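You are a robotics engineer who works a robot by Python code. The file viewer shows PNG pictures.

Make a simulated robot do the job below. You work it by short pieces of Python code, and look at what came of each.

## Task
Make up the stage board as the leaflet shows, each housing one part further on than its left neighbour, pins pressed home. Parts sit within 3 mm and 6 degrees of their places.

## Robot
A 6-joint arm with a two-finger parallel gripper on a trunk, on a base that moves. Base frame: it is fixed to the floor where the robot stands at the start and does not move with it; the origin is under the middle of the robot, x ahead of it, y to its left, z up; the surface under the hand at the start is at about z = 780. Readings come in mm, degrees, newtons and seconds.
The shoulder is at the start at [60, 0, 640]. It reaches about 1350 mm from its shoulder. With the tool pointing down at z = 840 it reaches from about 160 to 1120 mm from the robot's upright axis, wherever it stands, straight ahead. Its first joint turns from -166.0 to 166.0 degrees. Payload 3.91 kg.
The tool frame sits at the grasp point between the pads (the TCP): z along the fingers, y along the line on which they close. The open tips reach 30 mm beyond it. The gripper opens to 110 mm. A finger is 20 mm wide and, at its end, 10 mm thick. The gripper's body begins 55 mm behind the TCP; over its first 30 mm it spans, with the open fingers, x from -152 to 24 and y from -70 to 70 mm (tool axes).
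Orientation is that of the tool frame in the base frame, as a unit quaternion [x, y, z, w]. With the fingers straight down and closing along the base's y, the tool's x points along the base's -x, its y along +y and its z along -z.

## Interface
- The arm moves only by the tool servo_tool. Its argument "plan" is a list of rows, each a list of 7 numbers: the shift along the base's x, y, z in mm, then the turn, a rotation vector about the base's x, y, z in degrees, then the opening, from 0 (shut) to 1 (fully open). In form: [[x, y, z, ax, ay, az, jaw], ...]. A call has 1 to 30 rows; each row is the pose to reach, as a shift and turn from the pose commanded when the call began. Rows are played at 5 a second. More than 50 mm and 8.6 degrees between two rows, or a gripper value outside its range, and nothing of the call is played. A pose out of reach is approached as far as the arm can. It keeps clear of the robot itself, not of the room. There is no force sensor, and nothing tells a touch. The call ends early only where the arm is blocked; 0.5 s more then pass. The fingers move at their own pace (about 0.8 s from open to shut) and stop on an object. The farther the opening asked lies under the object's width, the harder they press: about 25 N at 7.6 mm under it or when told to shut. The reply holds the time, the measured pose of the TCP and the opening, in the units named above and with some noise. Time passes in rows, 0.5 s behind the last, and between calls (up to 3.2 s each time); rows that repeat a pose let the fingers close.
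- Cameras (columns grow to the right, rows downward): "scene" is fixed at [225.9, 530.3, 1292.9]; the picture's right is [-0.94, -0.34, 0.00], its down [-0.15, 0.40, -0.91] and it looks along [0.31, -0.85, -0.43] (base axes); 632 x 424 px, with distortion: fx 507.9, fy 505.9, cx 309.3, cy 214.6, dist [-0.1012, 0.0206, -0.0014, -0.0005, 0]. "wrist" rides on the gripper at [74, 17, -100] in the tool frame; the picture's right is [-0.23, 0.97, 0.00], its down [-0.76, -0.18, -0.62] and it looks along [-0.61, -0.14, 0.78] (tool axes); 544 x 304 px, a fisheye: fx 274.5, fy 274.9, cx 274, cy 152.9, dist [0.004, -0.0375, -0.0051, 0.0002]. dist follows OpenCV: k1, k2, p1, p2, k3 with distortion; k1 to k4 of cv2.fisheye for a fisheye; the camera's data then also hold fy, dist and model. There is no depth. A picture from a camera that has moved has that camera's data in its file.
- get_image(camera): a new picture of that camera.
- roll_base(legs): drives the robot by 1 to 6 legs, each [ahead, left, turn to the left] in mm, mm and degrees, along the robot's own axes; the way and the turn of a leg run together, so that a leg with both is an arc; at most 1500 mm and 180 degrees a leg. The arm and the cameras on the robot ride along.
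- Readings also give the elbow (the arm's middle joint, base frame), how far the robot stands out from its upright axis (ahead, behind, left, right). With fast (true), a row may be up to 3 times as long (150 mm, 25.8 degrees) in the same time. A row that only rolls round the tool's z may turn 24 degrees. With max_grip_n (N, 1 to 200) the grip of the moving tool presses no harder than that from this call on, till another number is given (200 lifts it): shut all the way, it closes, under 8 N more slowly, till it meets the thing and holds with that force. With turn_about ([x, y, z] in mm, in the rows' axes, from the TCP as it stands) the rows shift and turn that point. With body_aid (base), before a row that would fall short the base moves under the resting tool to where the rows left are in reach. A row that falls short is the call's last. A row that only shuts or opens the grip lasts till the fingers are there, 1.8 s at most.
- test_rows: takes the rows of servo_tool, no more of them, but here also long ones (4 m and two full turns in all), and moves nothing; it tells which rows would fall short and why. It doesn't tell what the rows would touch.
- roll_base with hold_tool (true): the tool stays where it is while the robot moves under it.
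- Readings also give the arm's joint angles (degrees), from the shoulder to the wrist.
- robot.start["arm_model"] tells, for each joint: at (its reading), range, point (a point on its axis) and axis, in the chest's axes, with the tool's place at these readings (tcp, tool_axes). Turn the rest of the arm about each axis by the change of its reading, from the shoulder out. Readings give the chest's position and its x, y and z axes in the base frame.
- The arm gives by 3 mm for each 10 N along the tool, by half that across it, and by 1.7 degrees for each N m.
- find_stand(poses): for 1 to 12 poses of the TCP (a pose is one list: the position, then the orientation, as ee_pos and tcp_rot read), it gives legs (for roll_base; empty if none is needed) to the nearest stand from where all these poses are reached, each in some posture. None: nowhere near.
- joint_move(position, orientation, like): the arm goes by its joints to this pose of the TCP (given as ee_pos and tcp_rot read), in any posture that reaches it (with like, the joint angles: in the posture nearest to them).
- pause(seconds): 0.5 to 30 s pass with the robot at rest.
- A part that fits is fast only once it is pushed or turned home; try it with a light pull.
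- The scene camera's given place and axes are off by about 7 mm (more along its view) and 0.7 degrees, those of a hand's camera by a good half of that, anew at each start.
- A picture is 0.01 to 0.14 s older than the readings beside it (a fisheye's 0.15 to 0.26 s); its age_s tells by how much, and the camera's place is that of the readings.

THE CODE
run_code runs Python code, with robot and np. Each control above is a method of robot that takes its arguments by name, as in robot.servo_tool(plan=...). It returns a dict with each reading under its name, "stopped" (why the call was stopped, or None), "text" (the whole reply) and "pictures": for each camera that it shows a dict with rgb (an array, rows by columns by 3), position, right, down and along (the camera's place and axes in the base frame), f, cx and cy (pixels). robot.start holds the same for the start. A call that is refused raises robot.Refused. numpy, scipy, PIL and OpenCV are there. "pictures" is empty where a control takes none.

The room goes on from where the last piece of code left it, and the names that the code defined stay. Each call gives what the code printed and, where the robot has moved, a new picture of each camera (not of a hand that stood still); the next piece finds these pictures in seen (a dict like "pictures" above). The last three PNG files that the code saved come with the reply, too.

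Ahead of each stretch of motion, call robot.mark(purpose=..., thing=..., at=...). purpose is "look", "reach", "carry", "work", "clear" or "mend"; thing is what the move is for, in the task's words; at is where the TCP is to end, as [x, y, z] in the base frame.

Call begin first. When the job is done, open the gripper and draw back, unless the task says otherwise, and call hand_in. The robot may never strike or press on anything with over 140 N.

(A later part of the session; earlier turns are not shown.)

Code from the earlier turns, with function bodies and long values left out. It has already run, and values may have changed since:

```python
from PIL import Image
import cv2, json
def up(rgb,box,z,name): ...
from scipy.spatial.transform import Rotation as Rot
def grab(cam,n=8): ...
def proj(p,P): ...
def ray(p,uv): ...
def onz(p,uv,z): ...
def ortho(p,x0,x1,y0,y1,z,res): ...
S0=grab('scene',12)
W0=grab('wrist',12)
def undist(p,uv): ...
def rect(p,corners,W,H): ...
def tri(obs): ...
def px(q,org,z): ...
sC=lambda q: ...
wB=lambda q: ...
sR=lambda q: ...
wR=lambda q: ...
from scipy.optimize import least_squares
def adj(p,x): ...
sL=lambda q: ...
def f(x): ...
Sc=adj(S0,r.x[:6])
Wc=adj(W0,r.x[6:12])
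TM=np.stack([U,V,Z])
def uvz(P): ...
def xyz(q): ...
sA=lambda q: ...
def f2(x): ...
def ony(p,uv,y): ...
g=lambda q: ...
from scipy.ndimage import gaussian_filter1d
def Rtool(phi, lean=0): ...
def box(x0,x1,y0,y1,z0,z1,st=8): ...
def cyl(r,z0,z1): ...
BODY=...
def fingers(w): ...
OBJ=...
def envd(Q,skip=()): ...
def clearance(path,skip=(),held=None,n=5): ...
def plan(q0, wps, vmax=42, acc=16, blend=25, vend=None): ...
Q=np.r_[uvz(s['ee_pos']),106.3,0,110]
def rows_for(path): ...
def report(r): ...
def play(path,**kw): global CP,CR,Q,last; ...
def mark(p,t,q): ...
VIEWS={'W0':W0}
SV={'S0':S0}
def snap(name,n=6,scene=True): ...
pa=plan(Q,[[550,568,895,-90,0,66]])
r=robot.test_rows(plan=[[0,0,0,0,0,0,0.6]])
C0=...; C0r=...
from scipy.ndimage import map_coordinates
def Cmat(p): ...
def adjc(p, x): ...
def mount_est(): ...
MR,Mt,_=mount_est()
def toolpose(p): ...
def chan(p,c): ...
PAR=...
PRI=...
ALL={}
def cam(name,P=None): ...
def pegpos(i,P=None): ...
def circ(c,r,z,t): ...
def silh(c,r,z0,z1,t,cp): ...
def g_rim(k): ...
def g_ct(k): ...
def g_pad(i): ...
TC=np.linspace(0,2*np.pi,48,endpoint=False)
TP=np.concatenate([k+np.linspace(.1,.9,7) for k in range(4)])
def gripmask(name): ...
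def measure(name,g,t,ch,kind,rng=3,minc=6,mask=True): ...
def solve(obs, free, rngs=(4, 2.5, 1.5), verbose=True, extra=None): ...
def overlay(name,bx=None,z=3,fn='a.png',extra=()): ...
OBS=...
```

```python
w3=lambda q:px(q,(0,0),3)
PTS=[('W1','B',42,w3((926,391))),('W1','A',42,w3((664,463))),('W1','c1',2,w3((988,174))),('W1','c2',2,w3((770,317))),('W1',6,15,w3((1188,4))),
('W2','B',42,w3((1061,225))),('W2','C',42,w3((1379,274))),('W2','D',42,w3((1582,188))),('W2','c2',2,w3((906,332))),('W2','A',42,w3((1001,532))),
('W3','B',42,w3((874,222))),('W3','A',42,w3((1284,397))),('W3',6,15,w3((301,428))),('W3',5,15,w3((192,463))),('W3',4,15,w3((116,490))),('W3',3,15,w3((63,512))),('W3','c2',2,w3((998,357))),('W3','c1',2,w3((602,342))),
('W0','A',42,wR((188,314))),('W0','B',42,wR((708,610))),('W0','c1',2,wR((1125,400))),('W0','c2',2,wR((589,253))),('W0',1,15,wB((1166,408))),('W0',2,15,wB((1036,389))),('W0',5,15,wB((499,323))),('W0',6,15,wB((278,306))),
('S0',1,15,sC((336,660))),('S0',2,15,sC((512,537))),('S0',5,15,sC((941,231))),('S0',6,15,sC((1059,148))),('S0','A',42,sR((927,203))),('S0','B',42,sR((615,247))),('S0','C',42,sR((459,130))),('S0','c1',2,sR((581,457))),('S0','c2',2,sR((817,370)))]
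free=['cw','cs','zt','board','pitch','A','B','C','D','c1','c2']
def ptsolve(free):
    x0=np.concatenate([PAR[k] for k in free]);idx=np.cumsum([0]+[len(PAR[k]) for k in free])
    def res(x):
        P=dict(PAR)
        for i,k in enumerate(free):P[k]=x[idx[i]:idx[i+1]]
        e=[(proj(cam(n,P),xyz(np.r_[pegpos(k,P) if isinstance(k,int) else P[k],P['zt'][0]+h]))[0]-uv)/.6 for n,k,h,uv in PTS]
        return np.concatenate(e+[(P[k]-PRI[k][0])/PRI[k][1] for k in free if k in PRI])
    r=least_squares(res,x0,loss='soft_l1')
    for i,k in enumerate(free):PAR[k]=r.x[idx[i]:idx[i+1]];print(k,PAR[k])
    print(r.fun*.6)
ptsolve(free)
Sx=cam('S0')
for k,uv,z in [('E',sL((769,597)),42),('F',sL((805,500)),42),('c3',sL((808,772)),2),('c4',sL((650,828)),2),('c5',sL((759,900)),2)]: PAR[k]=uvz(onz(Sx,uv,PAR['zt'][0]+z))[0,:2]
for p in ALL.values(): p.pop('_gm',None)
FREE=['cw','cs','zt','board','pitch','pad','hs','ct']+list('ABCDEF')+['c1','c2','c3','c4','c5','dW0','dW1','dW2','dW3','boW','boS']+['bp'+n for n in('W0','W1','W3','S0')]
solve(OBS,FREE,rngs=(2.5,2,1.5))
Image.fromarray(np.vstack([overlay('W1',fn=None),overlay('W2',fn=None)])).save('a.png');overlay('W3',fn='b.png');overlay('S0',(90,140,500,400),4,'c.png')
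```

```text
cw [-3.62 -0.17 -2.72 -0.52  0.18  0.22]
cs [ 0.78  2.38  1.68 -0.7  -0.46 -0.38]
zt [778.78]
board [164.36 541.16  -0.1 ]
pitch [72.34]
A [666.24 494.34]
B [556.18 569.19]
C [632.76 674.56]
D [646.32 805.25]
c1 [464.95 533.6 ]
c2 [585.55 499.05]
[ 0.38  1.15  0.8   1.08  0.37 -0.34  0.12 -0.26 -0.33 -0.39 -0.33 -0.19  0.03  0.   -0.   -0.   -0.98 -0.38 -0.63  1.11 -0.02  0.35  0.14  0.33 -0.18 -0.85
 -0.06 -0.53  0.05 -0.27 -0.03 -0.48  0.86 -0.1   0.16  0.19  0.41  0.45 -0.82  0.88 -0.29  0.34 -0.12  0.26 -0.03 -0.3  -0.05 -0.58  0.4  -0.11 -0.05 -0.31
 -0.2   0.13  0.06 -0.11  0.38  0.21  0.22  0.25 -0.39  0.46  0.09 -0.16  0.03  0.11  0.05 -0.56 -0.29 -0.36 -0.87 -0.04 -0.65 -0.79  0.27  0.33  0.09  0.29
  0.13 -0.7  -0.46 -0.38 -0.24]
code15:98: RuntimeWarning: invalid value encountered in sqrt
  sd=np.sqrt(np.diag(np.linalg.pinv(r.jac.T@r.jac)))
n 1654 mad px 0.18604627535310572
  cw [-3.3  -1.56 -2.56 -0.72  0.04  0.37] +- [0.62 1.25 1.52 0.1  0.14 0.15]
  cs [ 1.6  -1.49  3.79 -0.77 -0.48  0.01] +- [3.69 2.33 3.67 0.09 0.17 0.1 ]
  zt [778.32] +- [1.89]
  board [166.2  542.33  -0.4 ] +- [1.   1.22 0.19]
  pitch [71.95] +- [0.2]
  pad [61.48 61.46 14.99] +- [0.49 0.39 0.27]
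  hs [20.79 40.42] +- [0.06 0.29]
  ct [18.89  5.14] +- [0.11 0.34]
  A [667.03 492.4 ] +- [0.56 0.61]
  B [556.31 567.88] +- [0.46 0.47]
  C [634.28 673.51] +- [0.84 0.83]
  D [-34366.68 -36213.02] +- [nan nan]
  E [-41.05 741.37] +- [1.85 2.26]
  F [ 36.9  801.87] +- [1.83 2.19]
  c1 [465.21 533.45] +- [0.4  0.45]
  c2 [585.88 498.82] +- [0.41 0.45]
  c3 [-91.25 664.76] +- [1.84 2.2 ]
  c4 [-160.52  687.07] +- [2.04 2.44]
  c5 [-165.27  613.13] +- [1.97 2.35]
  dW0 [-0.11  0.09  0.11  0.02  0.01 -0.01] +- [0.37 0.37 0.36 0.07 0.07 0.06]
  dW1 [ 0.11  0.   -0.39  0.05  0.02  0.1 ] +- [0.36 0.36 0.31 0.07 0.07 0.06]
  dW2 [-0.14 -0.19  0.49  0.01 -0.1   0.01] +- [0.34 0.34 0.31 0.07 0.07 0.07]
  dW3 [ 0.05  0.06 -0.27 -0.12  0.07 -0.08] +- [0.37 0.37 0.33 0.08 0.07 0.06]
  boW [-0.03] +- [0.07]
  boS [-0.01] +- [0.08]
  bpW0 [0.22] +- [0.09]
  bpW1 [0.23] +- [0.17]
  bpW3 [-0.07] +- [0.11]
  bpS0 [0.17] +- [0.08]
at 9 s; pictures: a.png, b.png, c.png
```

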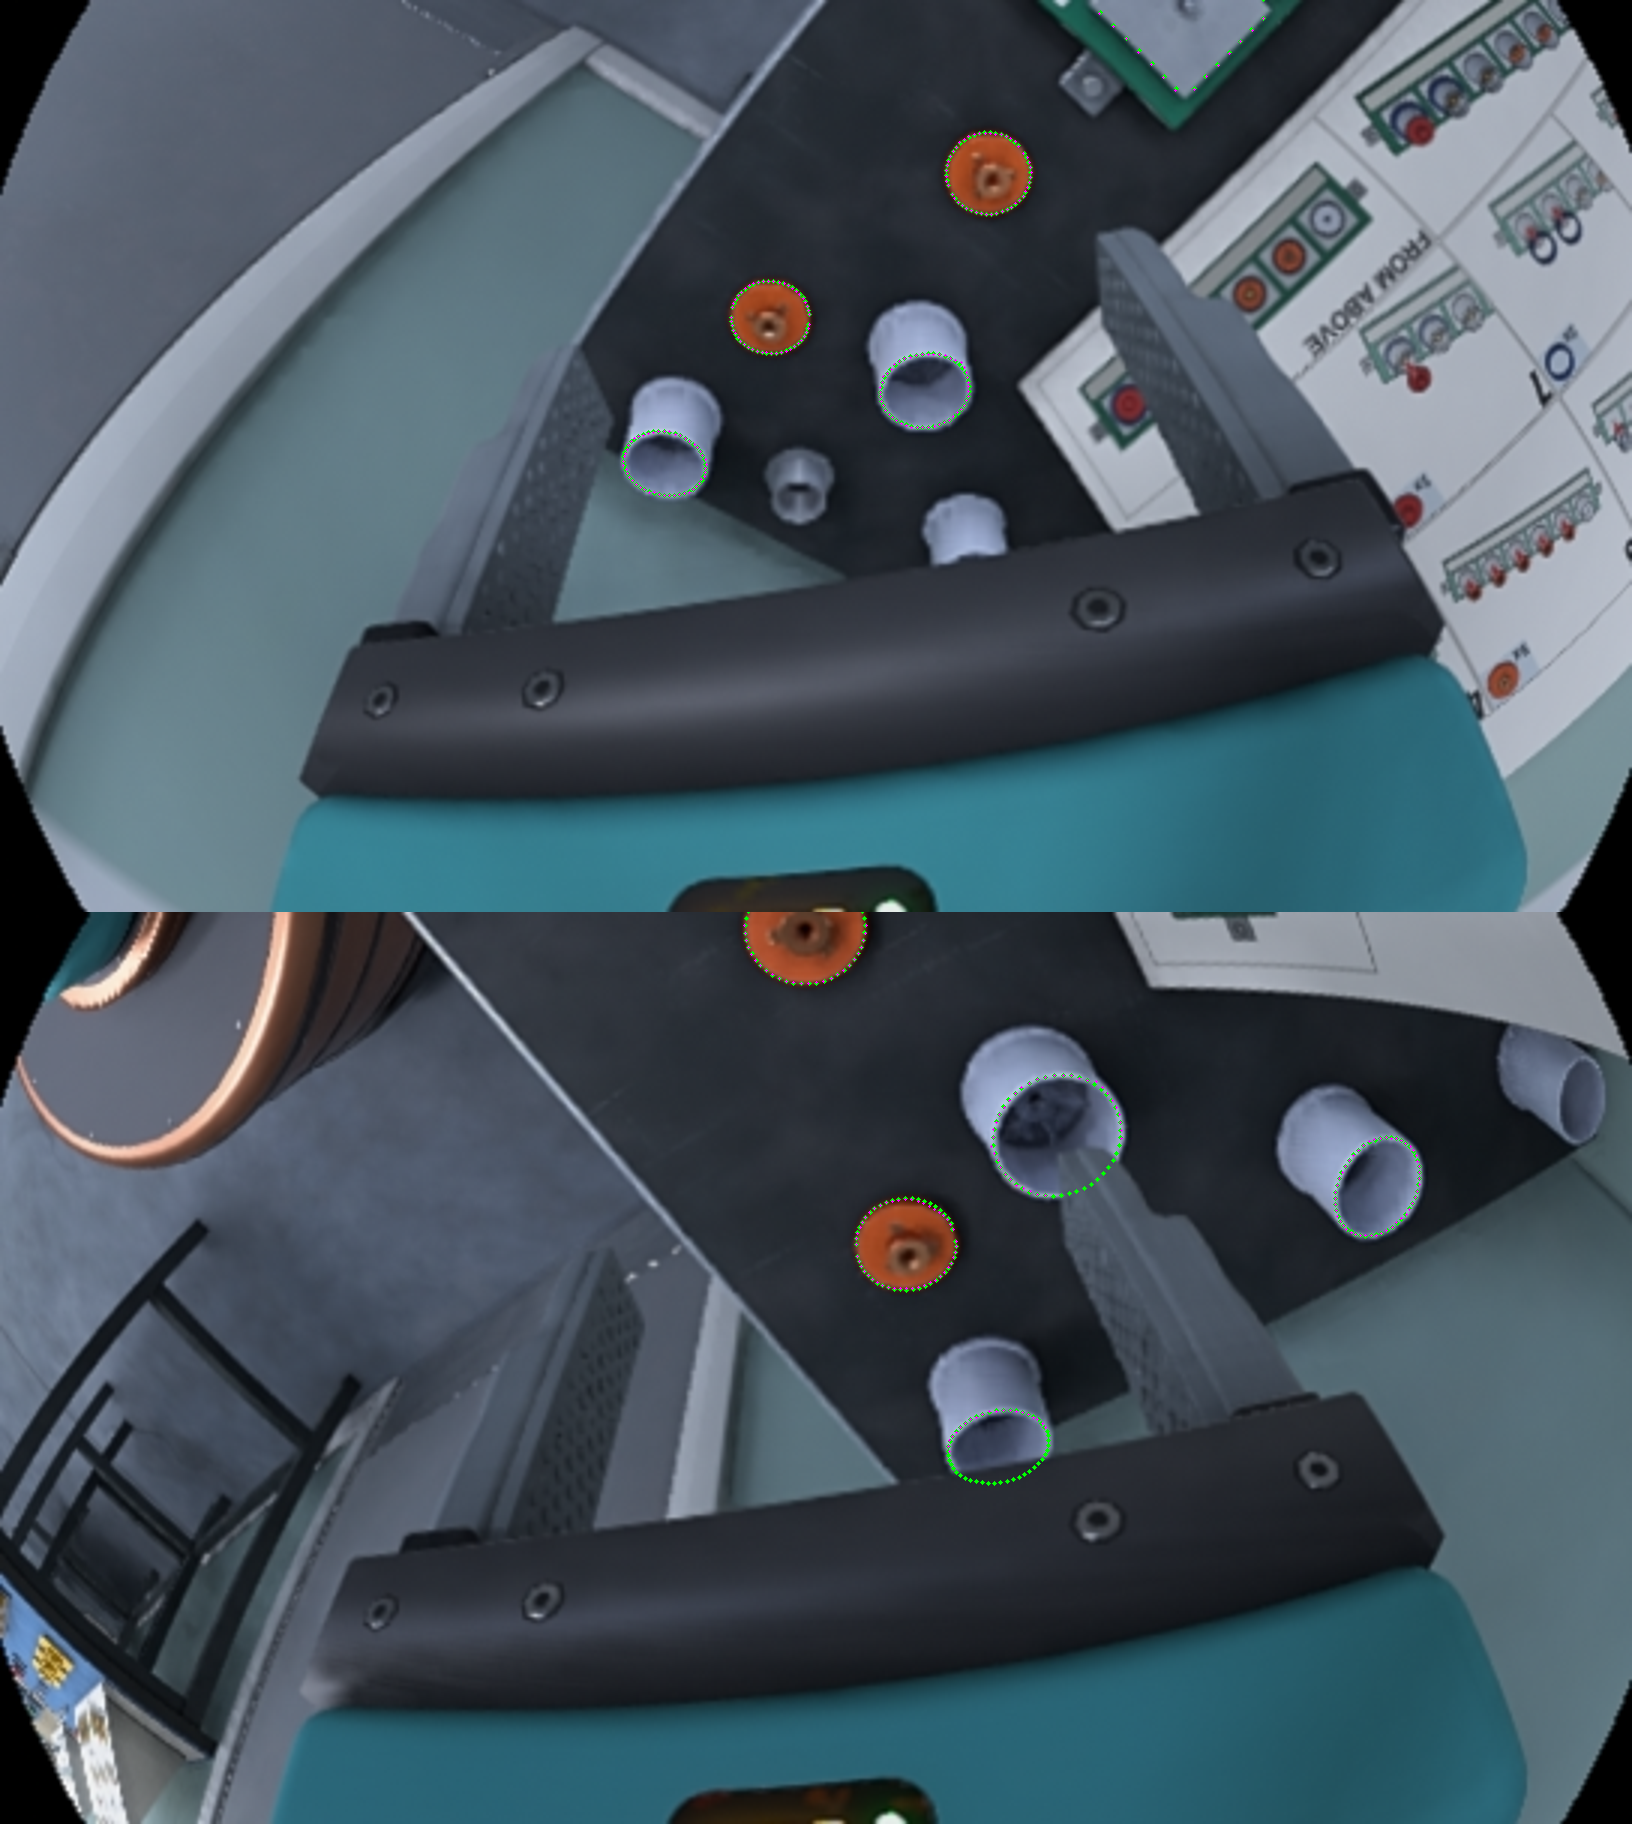

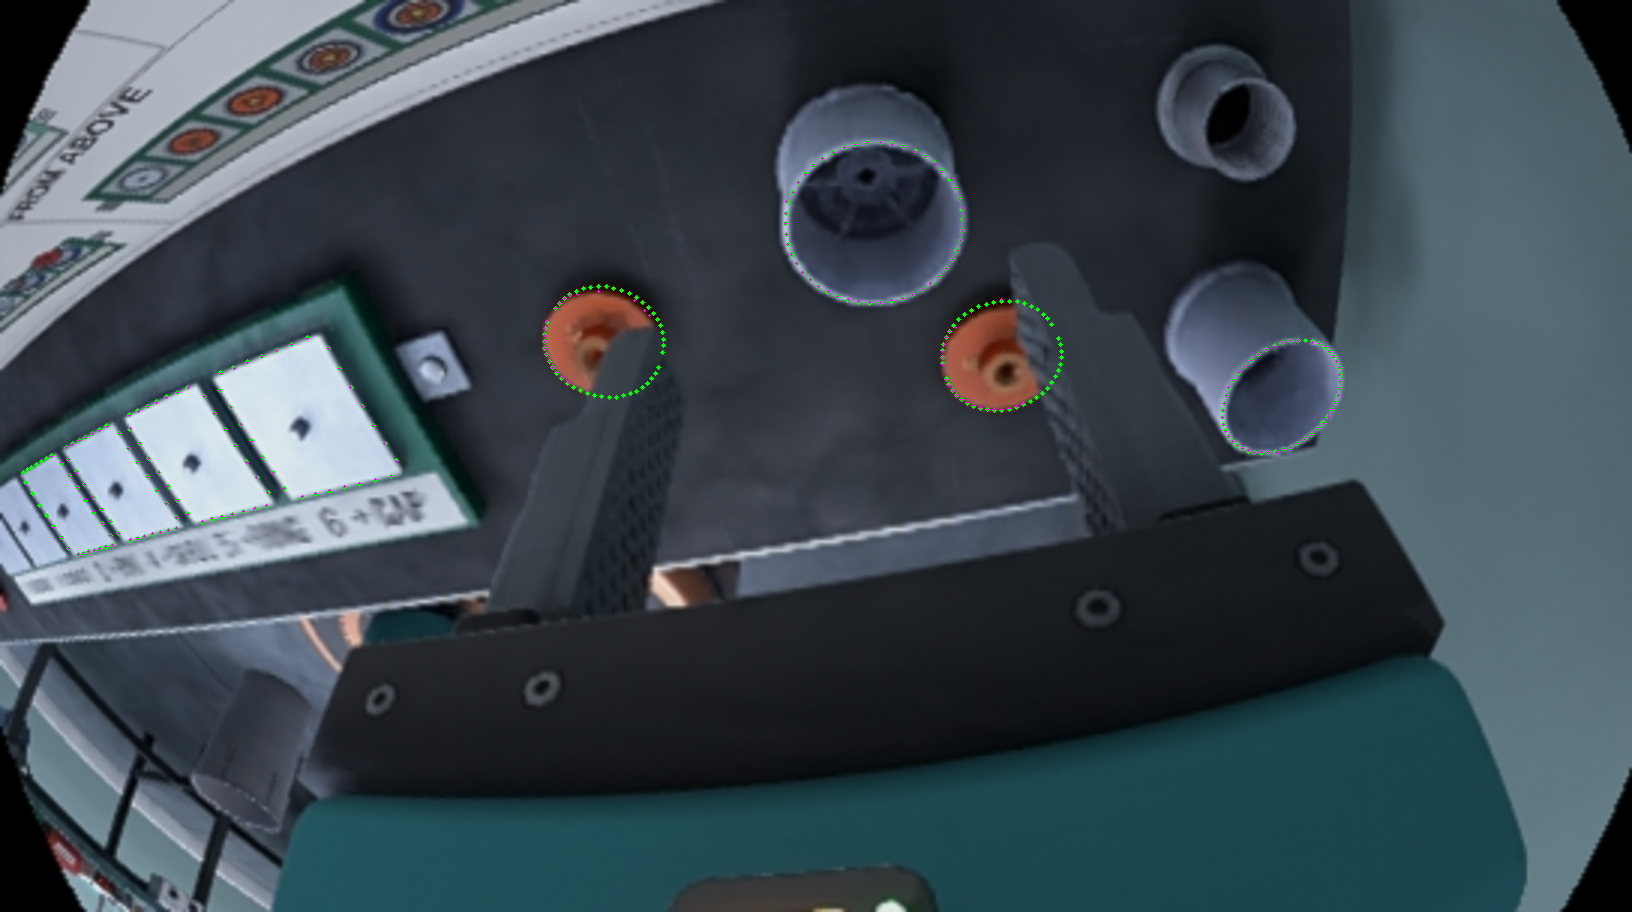

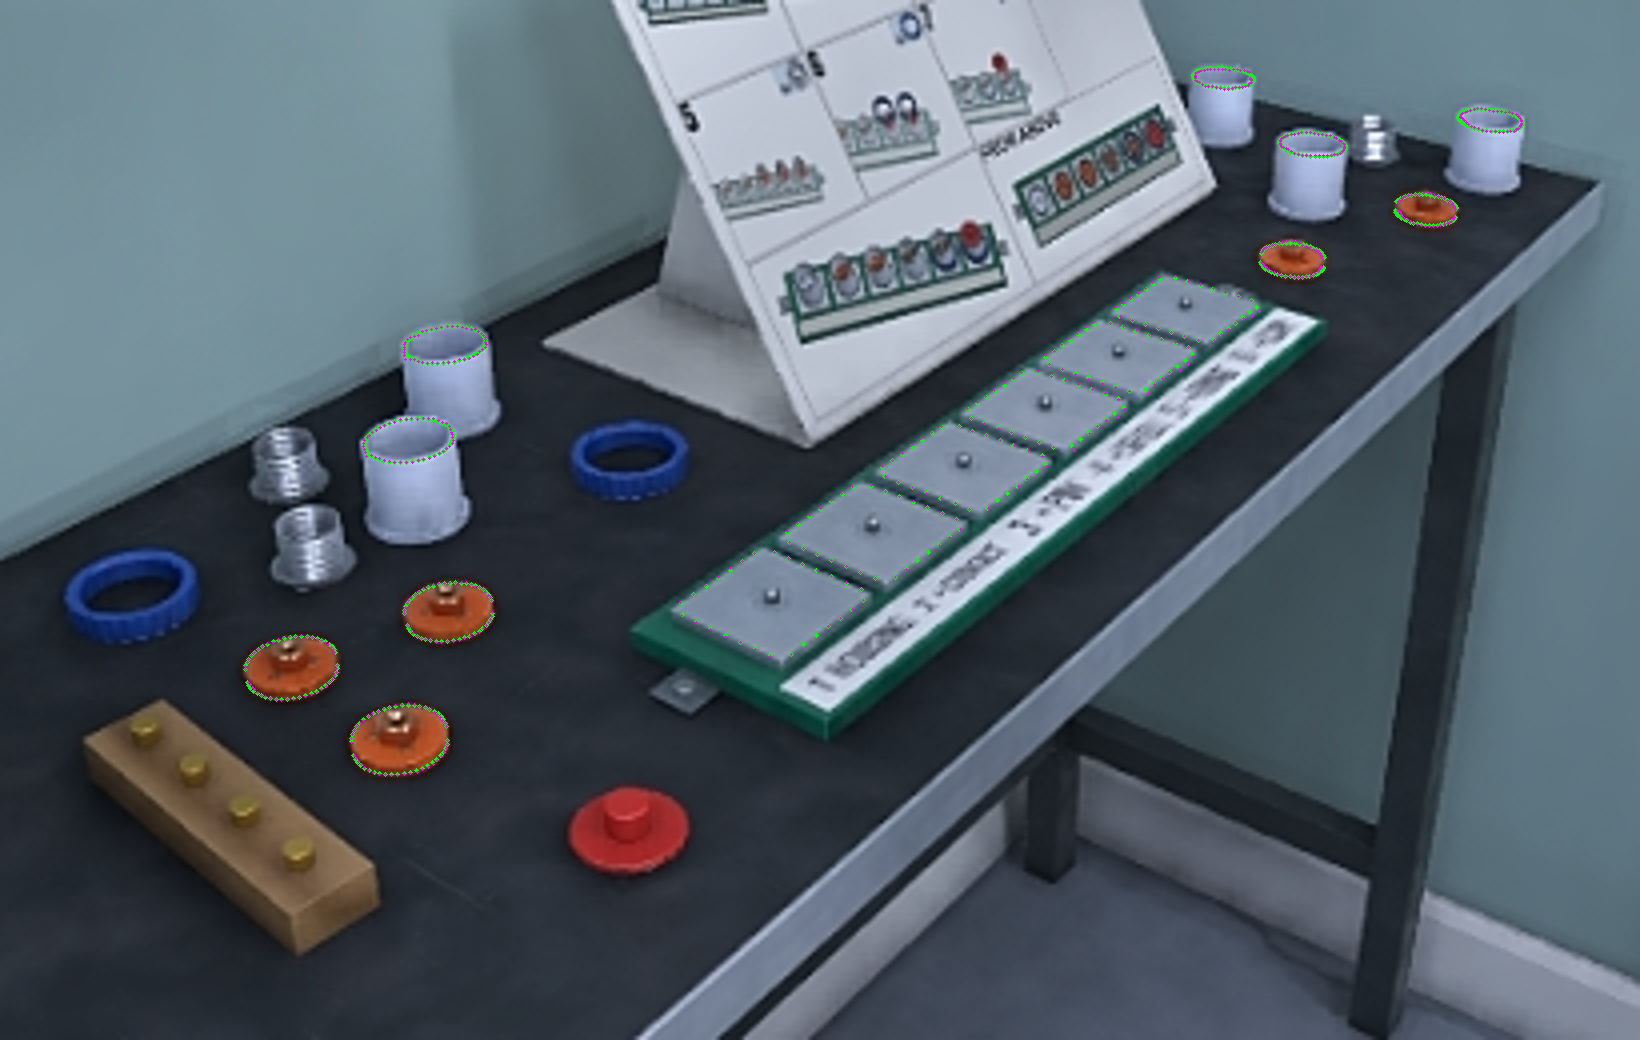

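```python
PAR['D']=np.array([647.,804]);FREE.remove('D');OBS=[o for o in OBS if not(o[0]=='W2' and o is OBS[[i for i,x in enumerate(OBS) if x[0]=='W2'][3]])]
def fing_lines(w):
    L=[]
    for sg in(1,-1):
        y=sg*w/2;y2=sg*(w/2+10)
        for a,b in [((10,y,30),(10,y,-50)),((-10,y,30),(-10,y,-50)),((10,y,30),(-10,y,30)),((10,y,30),(10,y2,30)),((10,y2,30),(10,y2,5)),((-10,y2,30),(10,y2,30)),((-10,y2,30),(-10,y2,5))]:
            L.append(np.linspace(a,b,25))
    return np.vstack(L)
def fview(name,vn=None):
    p=ALL[name];o,R=toolpose(adjc(p,PAR.get('d'+name,np.zeros(6))));return uvz(fing_lines(p['rd']['width'])@R.T+o)
overlay('W3',(150,60,420,220),6,'a.png',[fview('W3')])
overlay('W0',(110,60,470,220),4,'b.png',[fview('W0')])
ims=[]
for n,bx in [('W0',(465,35,515,100)),('W1',(420,70,500,135)),('W2',(405,100,465,165)),('W3',(395,115,445,180))]:
    ALL['S'+n]=SV['S0' if n=='W0' else n];ims.append(overlay('S'+n,bx,7,None,[fview(n)]))
Image.fromarray(np.hstack(ims)).save('c.png')
```

```text
at 9 s; pictures: a.png, b.png, c.png
```

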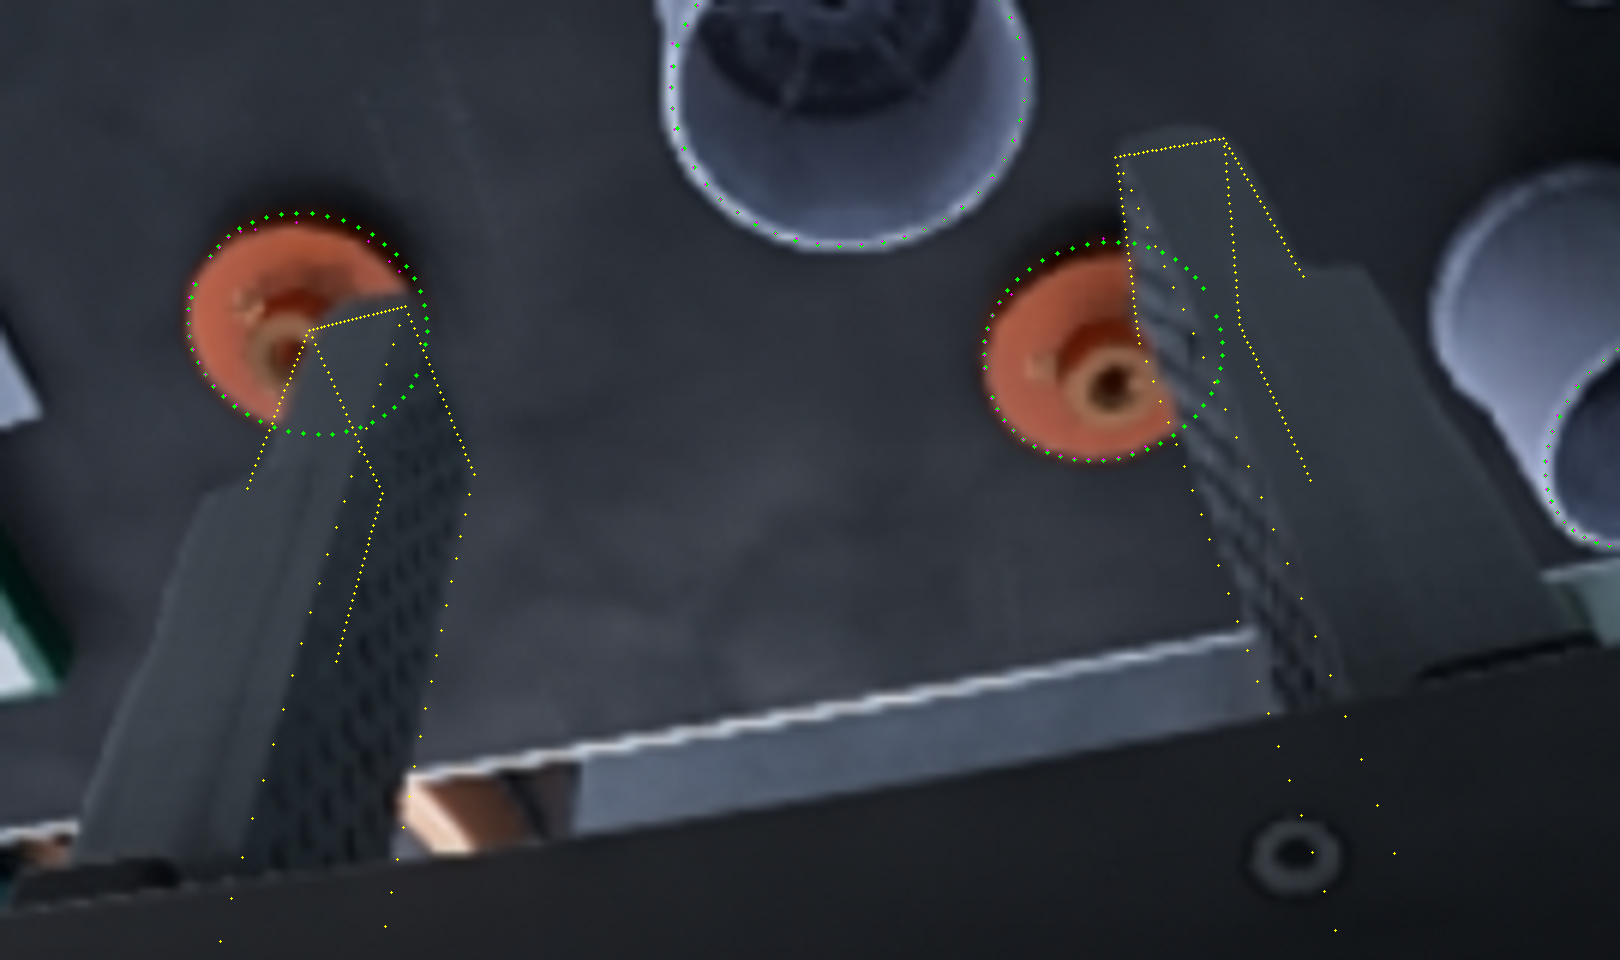

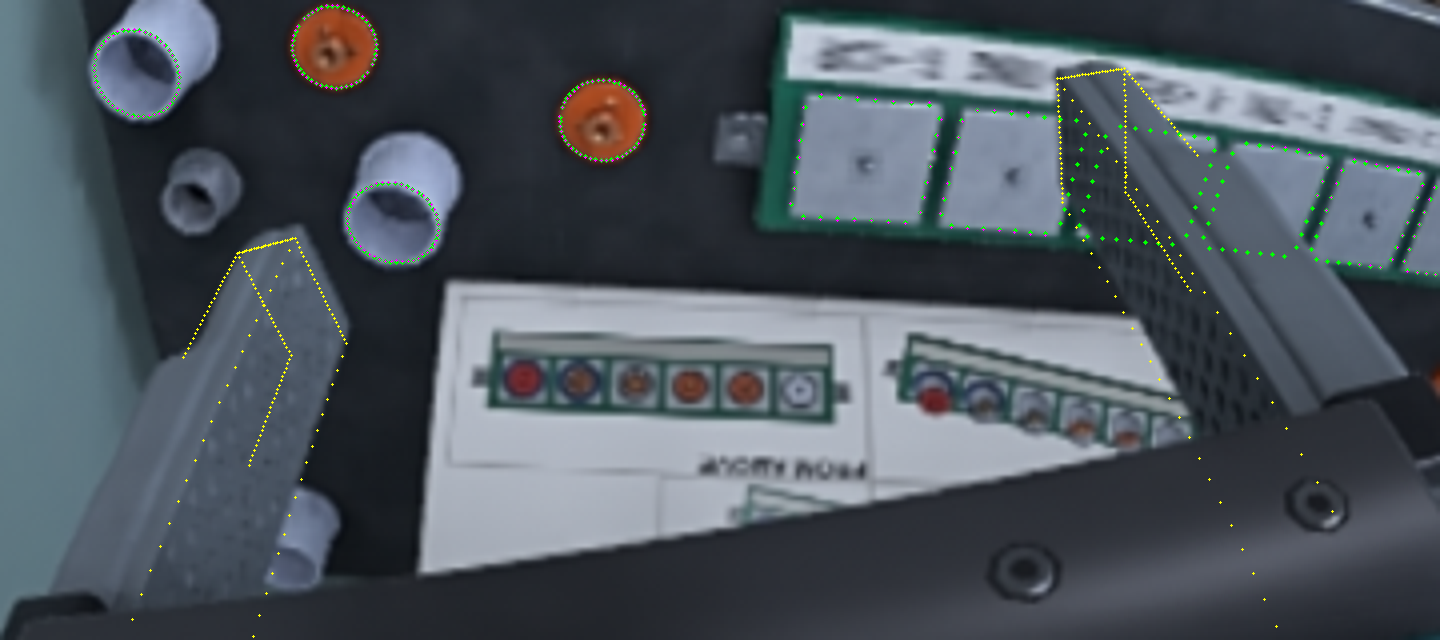

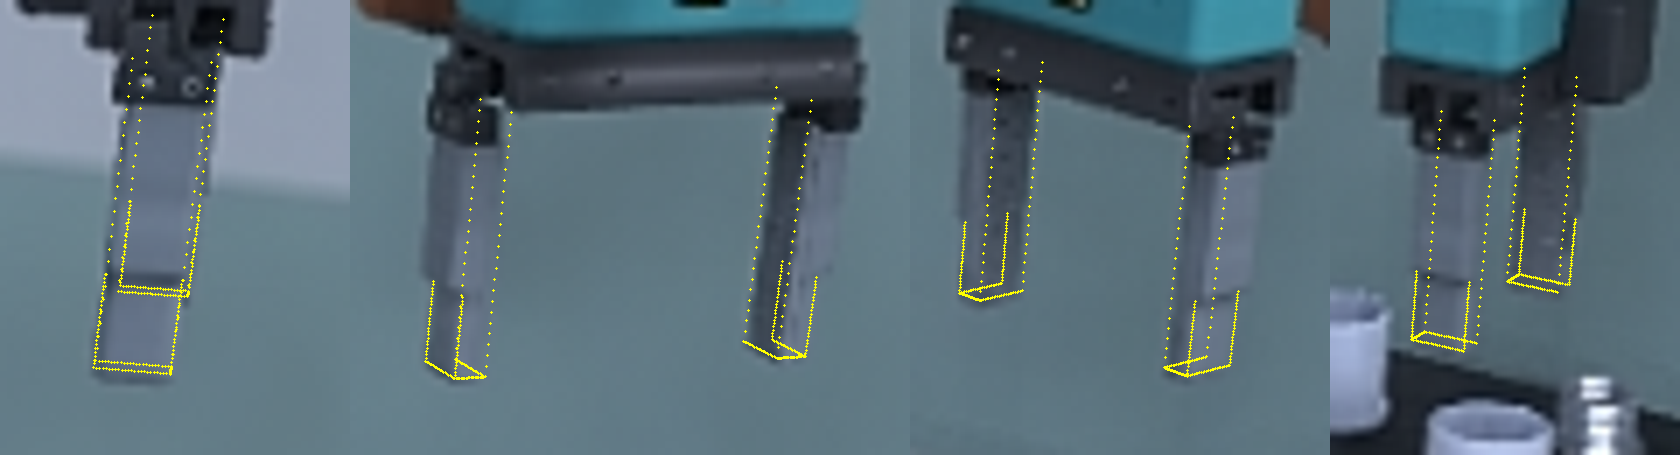

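```python
def g_fing(name,segs,src=None):
    # segs: list of (a,b,n) with y relative to the inner face; sg chosen by the t index
    src=src or name
    def g(P,t,cp):
        p=ALL[src];o,R=toolpose(adjc(p,P.get('d'+src,np.zeros(6))));w=p['Q'][5]+P['fw'][0] if p['Q'][5]>p['rd']['width']-1.5 else p['rd']['width']
        i=np.floor(t).astype(int);fr=(t-i)[:,None];A=np.array([s_[0] for s_ in segs],float)[i];B=np.array([s_[1] for s_ in segs],float)[i];n=np.array([s_[2] for s_ in segs],float)[i];sg=np.array([s_[3] for s_ in segs])[i]
        X=A+(B-A)*fr;T=B-A;T/=np.linalg.norm(T,axis=1)[:,None];X[:,1]+=w/2
        for Y in(X,T,n):Y[:,1]*=sg
        return uvz(X@R.T+o),uvz(T@R.T),uvz(n@R.T)
    return g
PAR['fw']=np.zeros(1);PRI['fw']=(np.zeros(1),np.array([.5]))
def fsegs(sg): return [((10,1,30),(10,6,30),(0,0,1),sg),((-8,0,30),(8,0,30),(0,-1,0),sg),((-10,0,27),(-10,0,5),(0,-1,0),sg)]
TF=np.concatenate([k+np.linspace(.02,.98,6) for k in range(3)])
FO=[]
for n,sg in [('W0',-1),('W3',1),('W3',-1),('W1',1),('W2',1)]:
    t=TF if n in('W0','W3') else TF[:6]
    if n=='W2':continue
    FO.append((n,g_fing(n,fsegs(sg)),t,'L','out',None,False))
TS=np.linspace(.1,.9,5)
FO.append(('SW0',g_fing('SW0',[((-8,9,30),(8,9,30),(0,0,1),1)],'W0'),TS,'RG','out',None,False))
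for n in ('W1','W2','W3'):
    pass
import warnings;warnings.filterwarnings('ignore')
_m=measure
def measure(name,g,t,ch,kind,rng=3,minc=None,mask=True): return _m(name,g,t,ch,kind,rng,(6 if mask else 2) if minc is None else minc,mask)
PAR['cw'][:3]+=MR.T@np.array([0,0,-1.5]);PAR['zt']+=1.5;PAR['cs'][:3]+=Cmat(S0).T@[0,0,1.5]
solve(OBS+FO,FREE+['fw'],rngs=(2,1.5))
print('mount',Mt+MR@PAR['cw'][:3])
for o,e in zip(solve.obs[-len(FO):],solve.out[-len(FO):]): print(o[0],e)
overlay('W3',(150,60,420,220),6,'a.png',[fview('W3')])
ims=[]
for n,bx in [('W0',(465,35,515,100)),('W1',(420,70,500,135)),('W2',(405,100,465,165)),('W3',(395,115,445,180))]:
    ims.append(overlay('S'+n,bx,7,None,[fview(n)]))
Image.fromarray(np.hstack(ims)).save('c.png')
```

```text
n 1699 mad px 0.1895781398557382
  cw [-3.83  1.04 -5.21 -0.68  0.11  0.28] +- [0.25 0.27 0.56 0.09 0.08 0.06]
  cs [ 3.87 -4.91  2.36 -0.79 -0.57 -0.05] +- [2.18 1.29 2.73 0.07 0.1  0.07]
  zt [782.15] +- [0.65]
  board [166.3  541.51  -0.3 ] +- [0.83 0.62 0.1 ]
  pitch [71.9] +- [0.17]
  pad [61.42 61.36 14.97] +- [0.48 0.37 0.26]
  hs [20.77 40.41] +- [0.05 0.28]
  ct [18.88  5.11] +- [0.11 0.34]
  A [666.77 492.58] +- [0.49 0.41]
  B [556.03 567.74] +- [0.34 0.36]
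  C [633.75 673.46] +- [0.57 0.62]
  E [-41.31 739.91] +- [1.41 1.25]
  F [ 36.47 800.47] +- [1.33 1.33]
  c1 [465.1  533.17] +- [0.33 0.35]
  c2 [585.71 498.83] +- [0.37 0.36]
  c3 [-91.23 663.33] +- [1.44 1.13]
  c4 [-160.51  685.48] +- [1.57 1.23]
  c5 [-165.08  611.63] +- [1.57 1.15]
  dW0 [-0.08 -0.02  0.16  0.03  0.02  0.01] +- [0.35 0.36 0.35 0.07 0.06 0.06]
  dW1 [ 0.16 -0.04 -0.42  0.07  0.05  0.09] +- [0.35 0.36 0.31 0.07 0.06 0.06]
  dW2 [-0.07 -0.25  0.42  0.02 -0.08  0.02] +- [0.33 0.33 0.3  0.07 0.07 0.07]
  dW3 [ 0.2   0.07 -0.27 -0.13  0.07 -0.08] +- [0.3  0.36 0.31 0.08 0.07 0.06]
  boW [-0.03] +- [0.07]
  boS [-0.] +- [0.08]
  bpW0 [0.22] +- [0.09]
  bpW1 [0.24] +- [0.17]
  bpW3 [-0.06] +- [0.11]
  bpS0 [0.18] +- [0.08]
  fw [0.62] +- [0.31]
mount [  77.28   14.46 -105.11]
W0 [-0.02  0.36  0.36  0.11 -0.02  0.11 -0.3  -0.3  -0.29 -0.41 -0.53 -0.14  0.31  0.31  0.19  0.07  0.19  0.32]
W3 [ 0.42  0.05  0.05  0.04 -0.33 -0.21  0.   -0.38 -0.01  0.11  0.35  0.33  0.55 -0.09]
W3 [0.43 0.69]
W1 [ 0.15  0.15  0.28 -0.1  -0.1  -0.23]
SW0 [ 0.1  -0.15 -0.4  -0.28  0.22]
at 9 s; pictures: a.png, c.png
```

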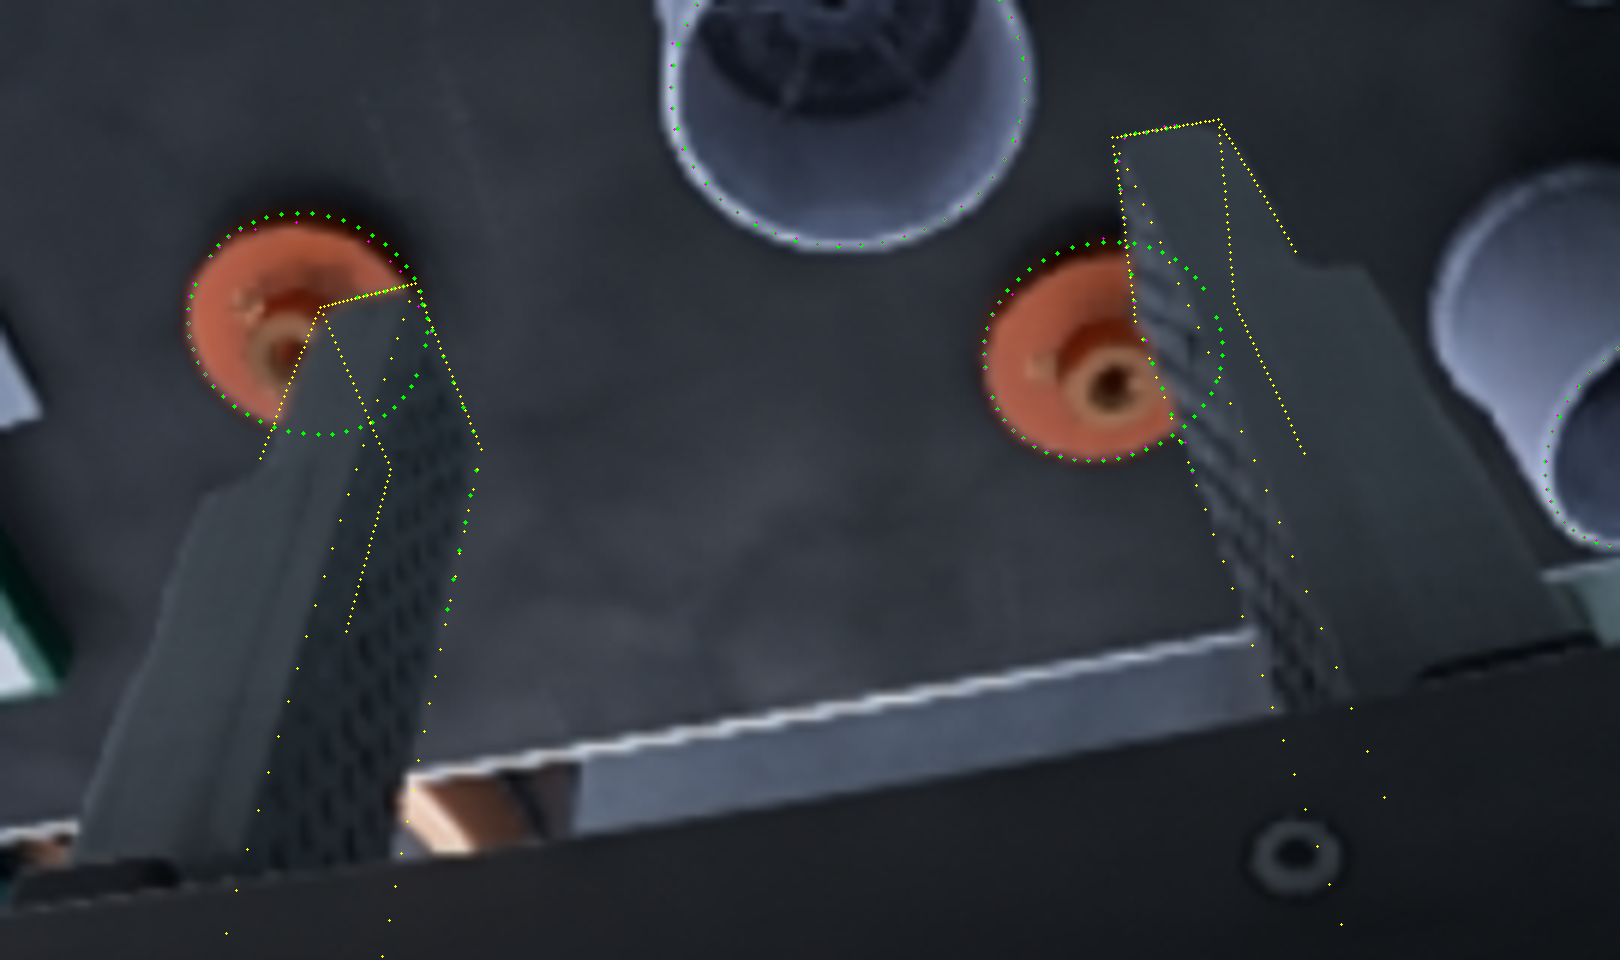

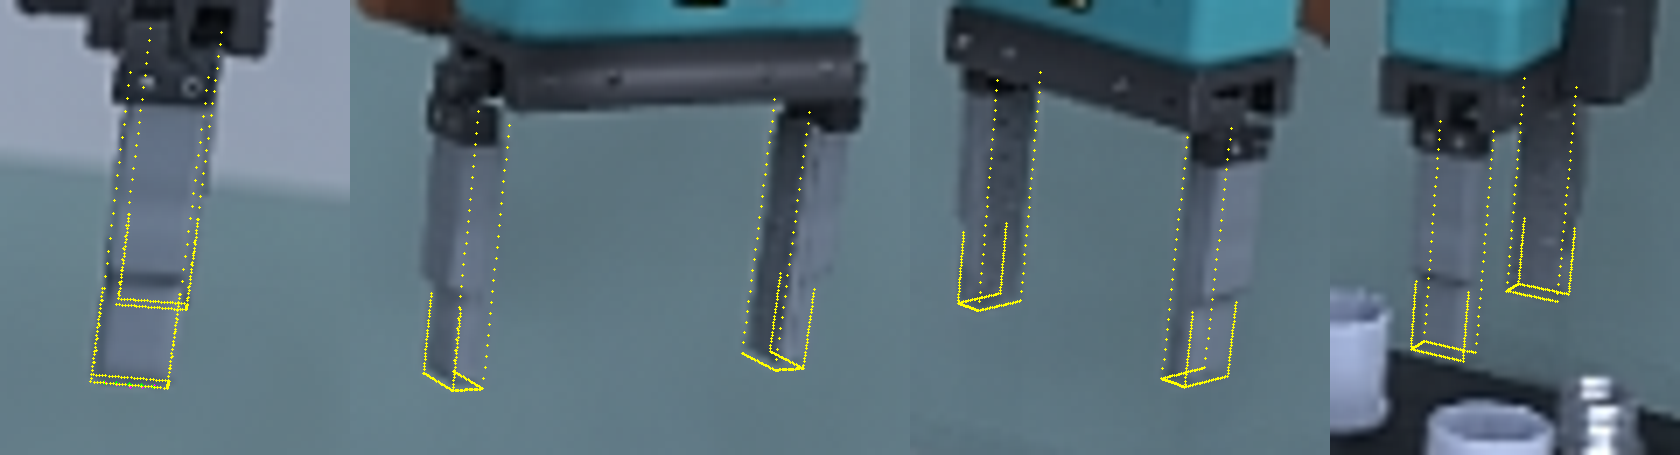

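```python
def actual(name):
    p=ALL[name];o,R=toolpose(adjc(p,PAR.get('d'+name,np.zeros(6))));return uvz(o),TM@R
def snap(name,n=5,scene=True):
    p=grab('wrist',n);p['Q']=Q.copy();p['rd']={k:v for k,v in last.items() if k!='pictures'};VIEWS[name]=p;ALL[name]=p
    if scene:
        q=grab('scene',n);q['Q']=Q.copy();SV[name]=q;ALL['S'+name]=q
    o,R=actual(name);print(name,'cam-derived tcp',o,'off',o-Q[:3],'rot',np.degrees(Rot.from_matrix(R@(TM@Rtool(Q[3],Q[4])).T).as_rotvec()))
    return p
def onaxis(name,uv,c):
    k=cam(name);d=uvz(ray(k,uv)[0]);o=uvz(k['position']);t=((np.array(c)-o[:2])@d[:2])/(d[:2]@d[:2]);X=o+t*d;return X-np.r_[c,PAR['zt'][0]]
print('boss hole',onaxis('W3',px((790,307),(190,20),8),PAR['B']),onaxis('W2',w3((1036,188)),PAR['B']))
print('stem top',onaxis('W3',px((1162,832),(190,20),8),PAR['c2']),onaxis('W2',w3((909,344)),PAR['c2']))
print('peg',[onaxis('S0',sC(a),pegpos(i)) for i,a in [(1,(336,655)),(2,(512,531)),(3,(671,417))]])
OFF=actual('W3')[0]-Q[:3];print('OFF',OFF)
ZT=PAR['zt'][0]
def go(wps,skip=(),held=None,check=True,**kw):
    pk={k:kw.pop(k) for k in('vmax','acc','blend','vend') if k in kw}
    W=[np.r_[np.array(w[:3],float)-OFF,w[3:]] for w in wps];pa=plan(Q,W,**pk)
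    if check:
        pb=pa.copy();pb[:,:3]+=OFF;c=clearance(pb,skip,held,3);print(len(pa),'rows; clear',c)
        assert c[0][0][0]>=(check if check is not True else 4),'too close'
    return play(pa,**kw)
def jaw(w,**kw): return play([np.r_[Q[:5],w]],**kw)
for k in PAR:
    if k in OBJ and k in('A','B','C','D','E','F','c1','c2','c3','c4','c5'): OBJ[k]=(*PAR[k],*OBJ[k][2:])
b=PAR['B'];mark('reach','housing',[*b,ZT+45])
go([[*b,870,-90,0,60],[*b,ZT+45,-90,0,58]],skip=['B'],vend=8,blend=15);snap('B1')
up(ALL['B1']['rgb'],(170,50,400,220),6,'a.png')
```

```text
boss hole [-0.12  0.01  5.11] [-0.03  0.44  8.41]
stem top [-0.31 -0.05 10.9 ] [ 0.19  0.48 11.06]
peg [array([ 0.02, -0.02, 18.84]), array([-0.22,  0.28, 18.65]), array([-0.21,  0.32, 19.28])]
OFF [-3.41 -0.23  1.49]
5 rows; clear [((17.1, 4), ('fing', 'table')), ((37.6, 4), ('fing', 'c1')), ((38.7, 4), ('fing', 's1'))]
t 10.6 stopped None tcp [556.97 565.87 828.  ] err [-2.47 -2.1   2.34] rot err [-0.18  0.44 -0.03] w 58.4 q7 131.3
B1 cam-derived tcp [556.88 566.67 825.05] off [-2.56 -1.29 -0.61] rot [-0.03  0.32  0.  ]
at 11 s; pictures: scene, wrist, a.png
```

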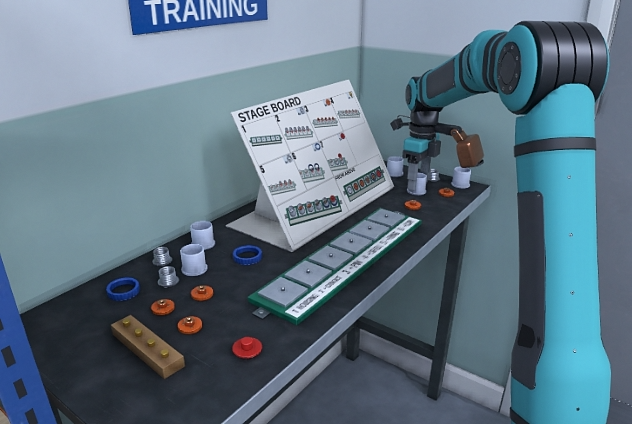

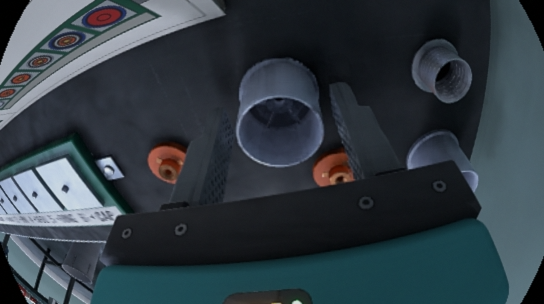

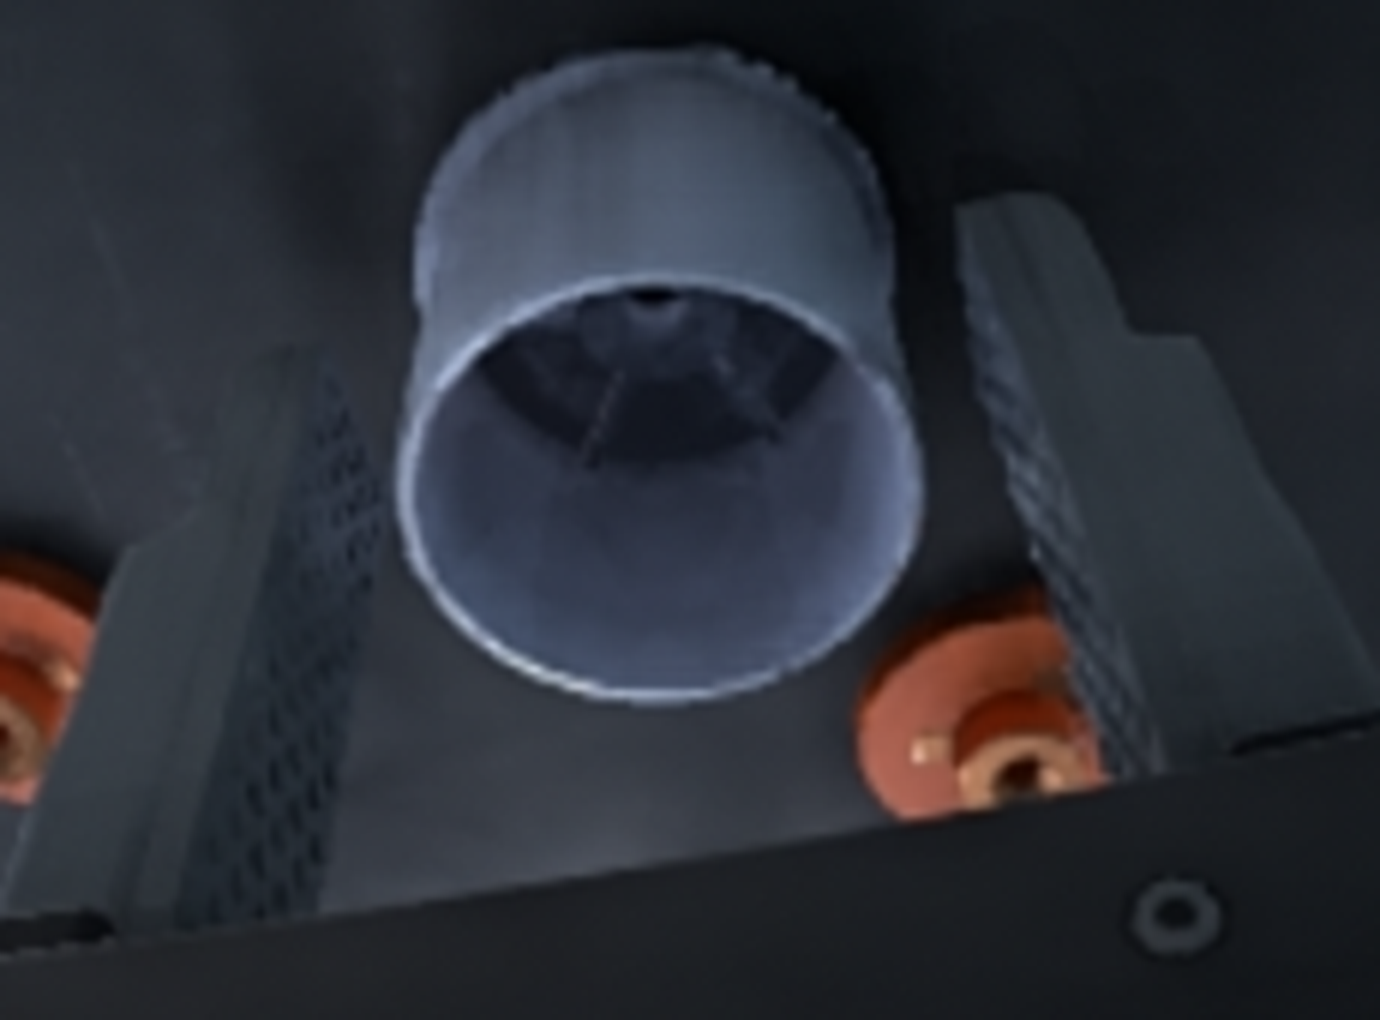

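```python
def vobs(n,hs=(),cts=(),pads=()):
    return [(n,g_rim(k),TC,'L','ridge',None) for k in hs]+[(n,g_ct(k),TC,'O','out','bo'+n[0]) for k in cts]+[(n,g_pad(i),TP,'R','out','bp'+n) for i in pads]
O1=[(n,g,t,c,k,'boW' if b=='boB' else b) for n,g,t,c,k,b in vobs('B1','AB',['c1','c2'],[4,5,6])]
PAR['dB1']=np.zeros(6);PRI['dB1']=(np.zeros(6),np.array([2.]*3+[.3]*3))
solve(O1,['dB1','bpB1'],rngs=(5,2.5,1.5))
print(actual('B1')[0],uvz(last['ee_pos']))
overlay('B1')
print(seen['wrist']['position']-ALL['B1']['position'])
```

```text
n 158 mad px 0.2331882262891515
  dB1 [-0.56 -0.04 -0.97 -0.59 -0.02  0.04] +- [0.14 0.25 0.17 0.1  0.04 0.03]
  bpB1 [-0.09] +- [0.06]
[556.21 566.43 826.57] [556.97 565.87 828.  ]
[0. 0. 0.]
at 11 s; pictures: a.png
```

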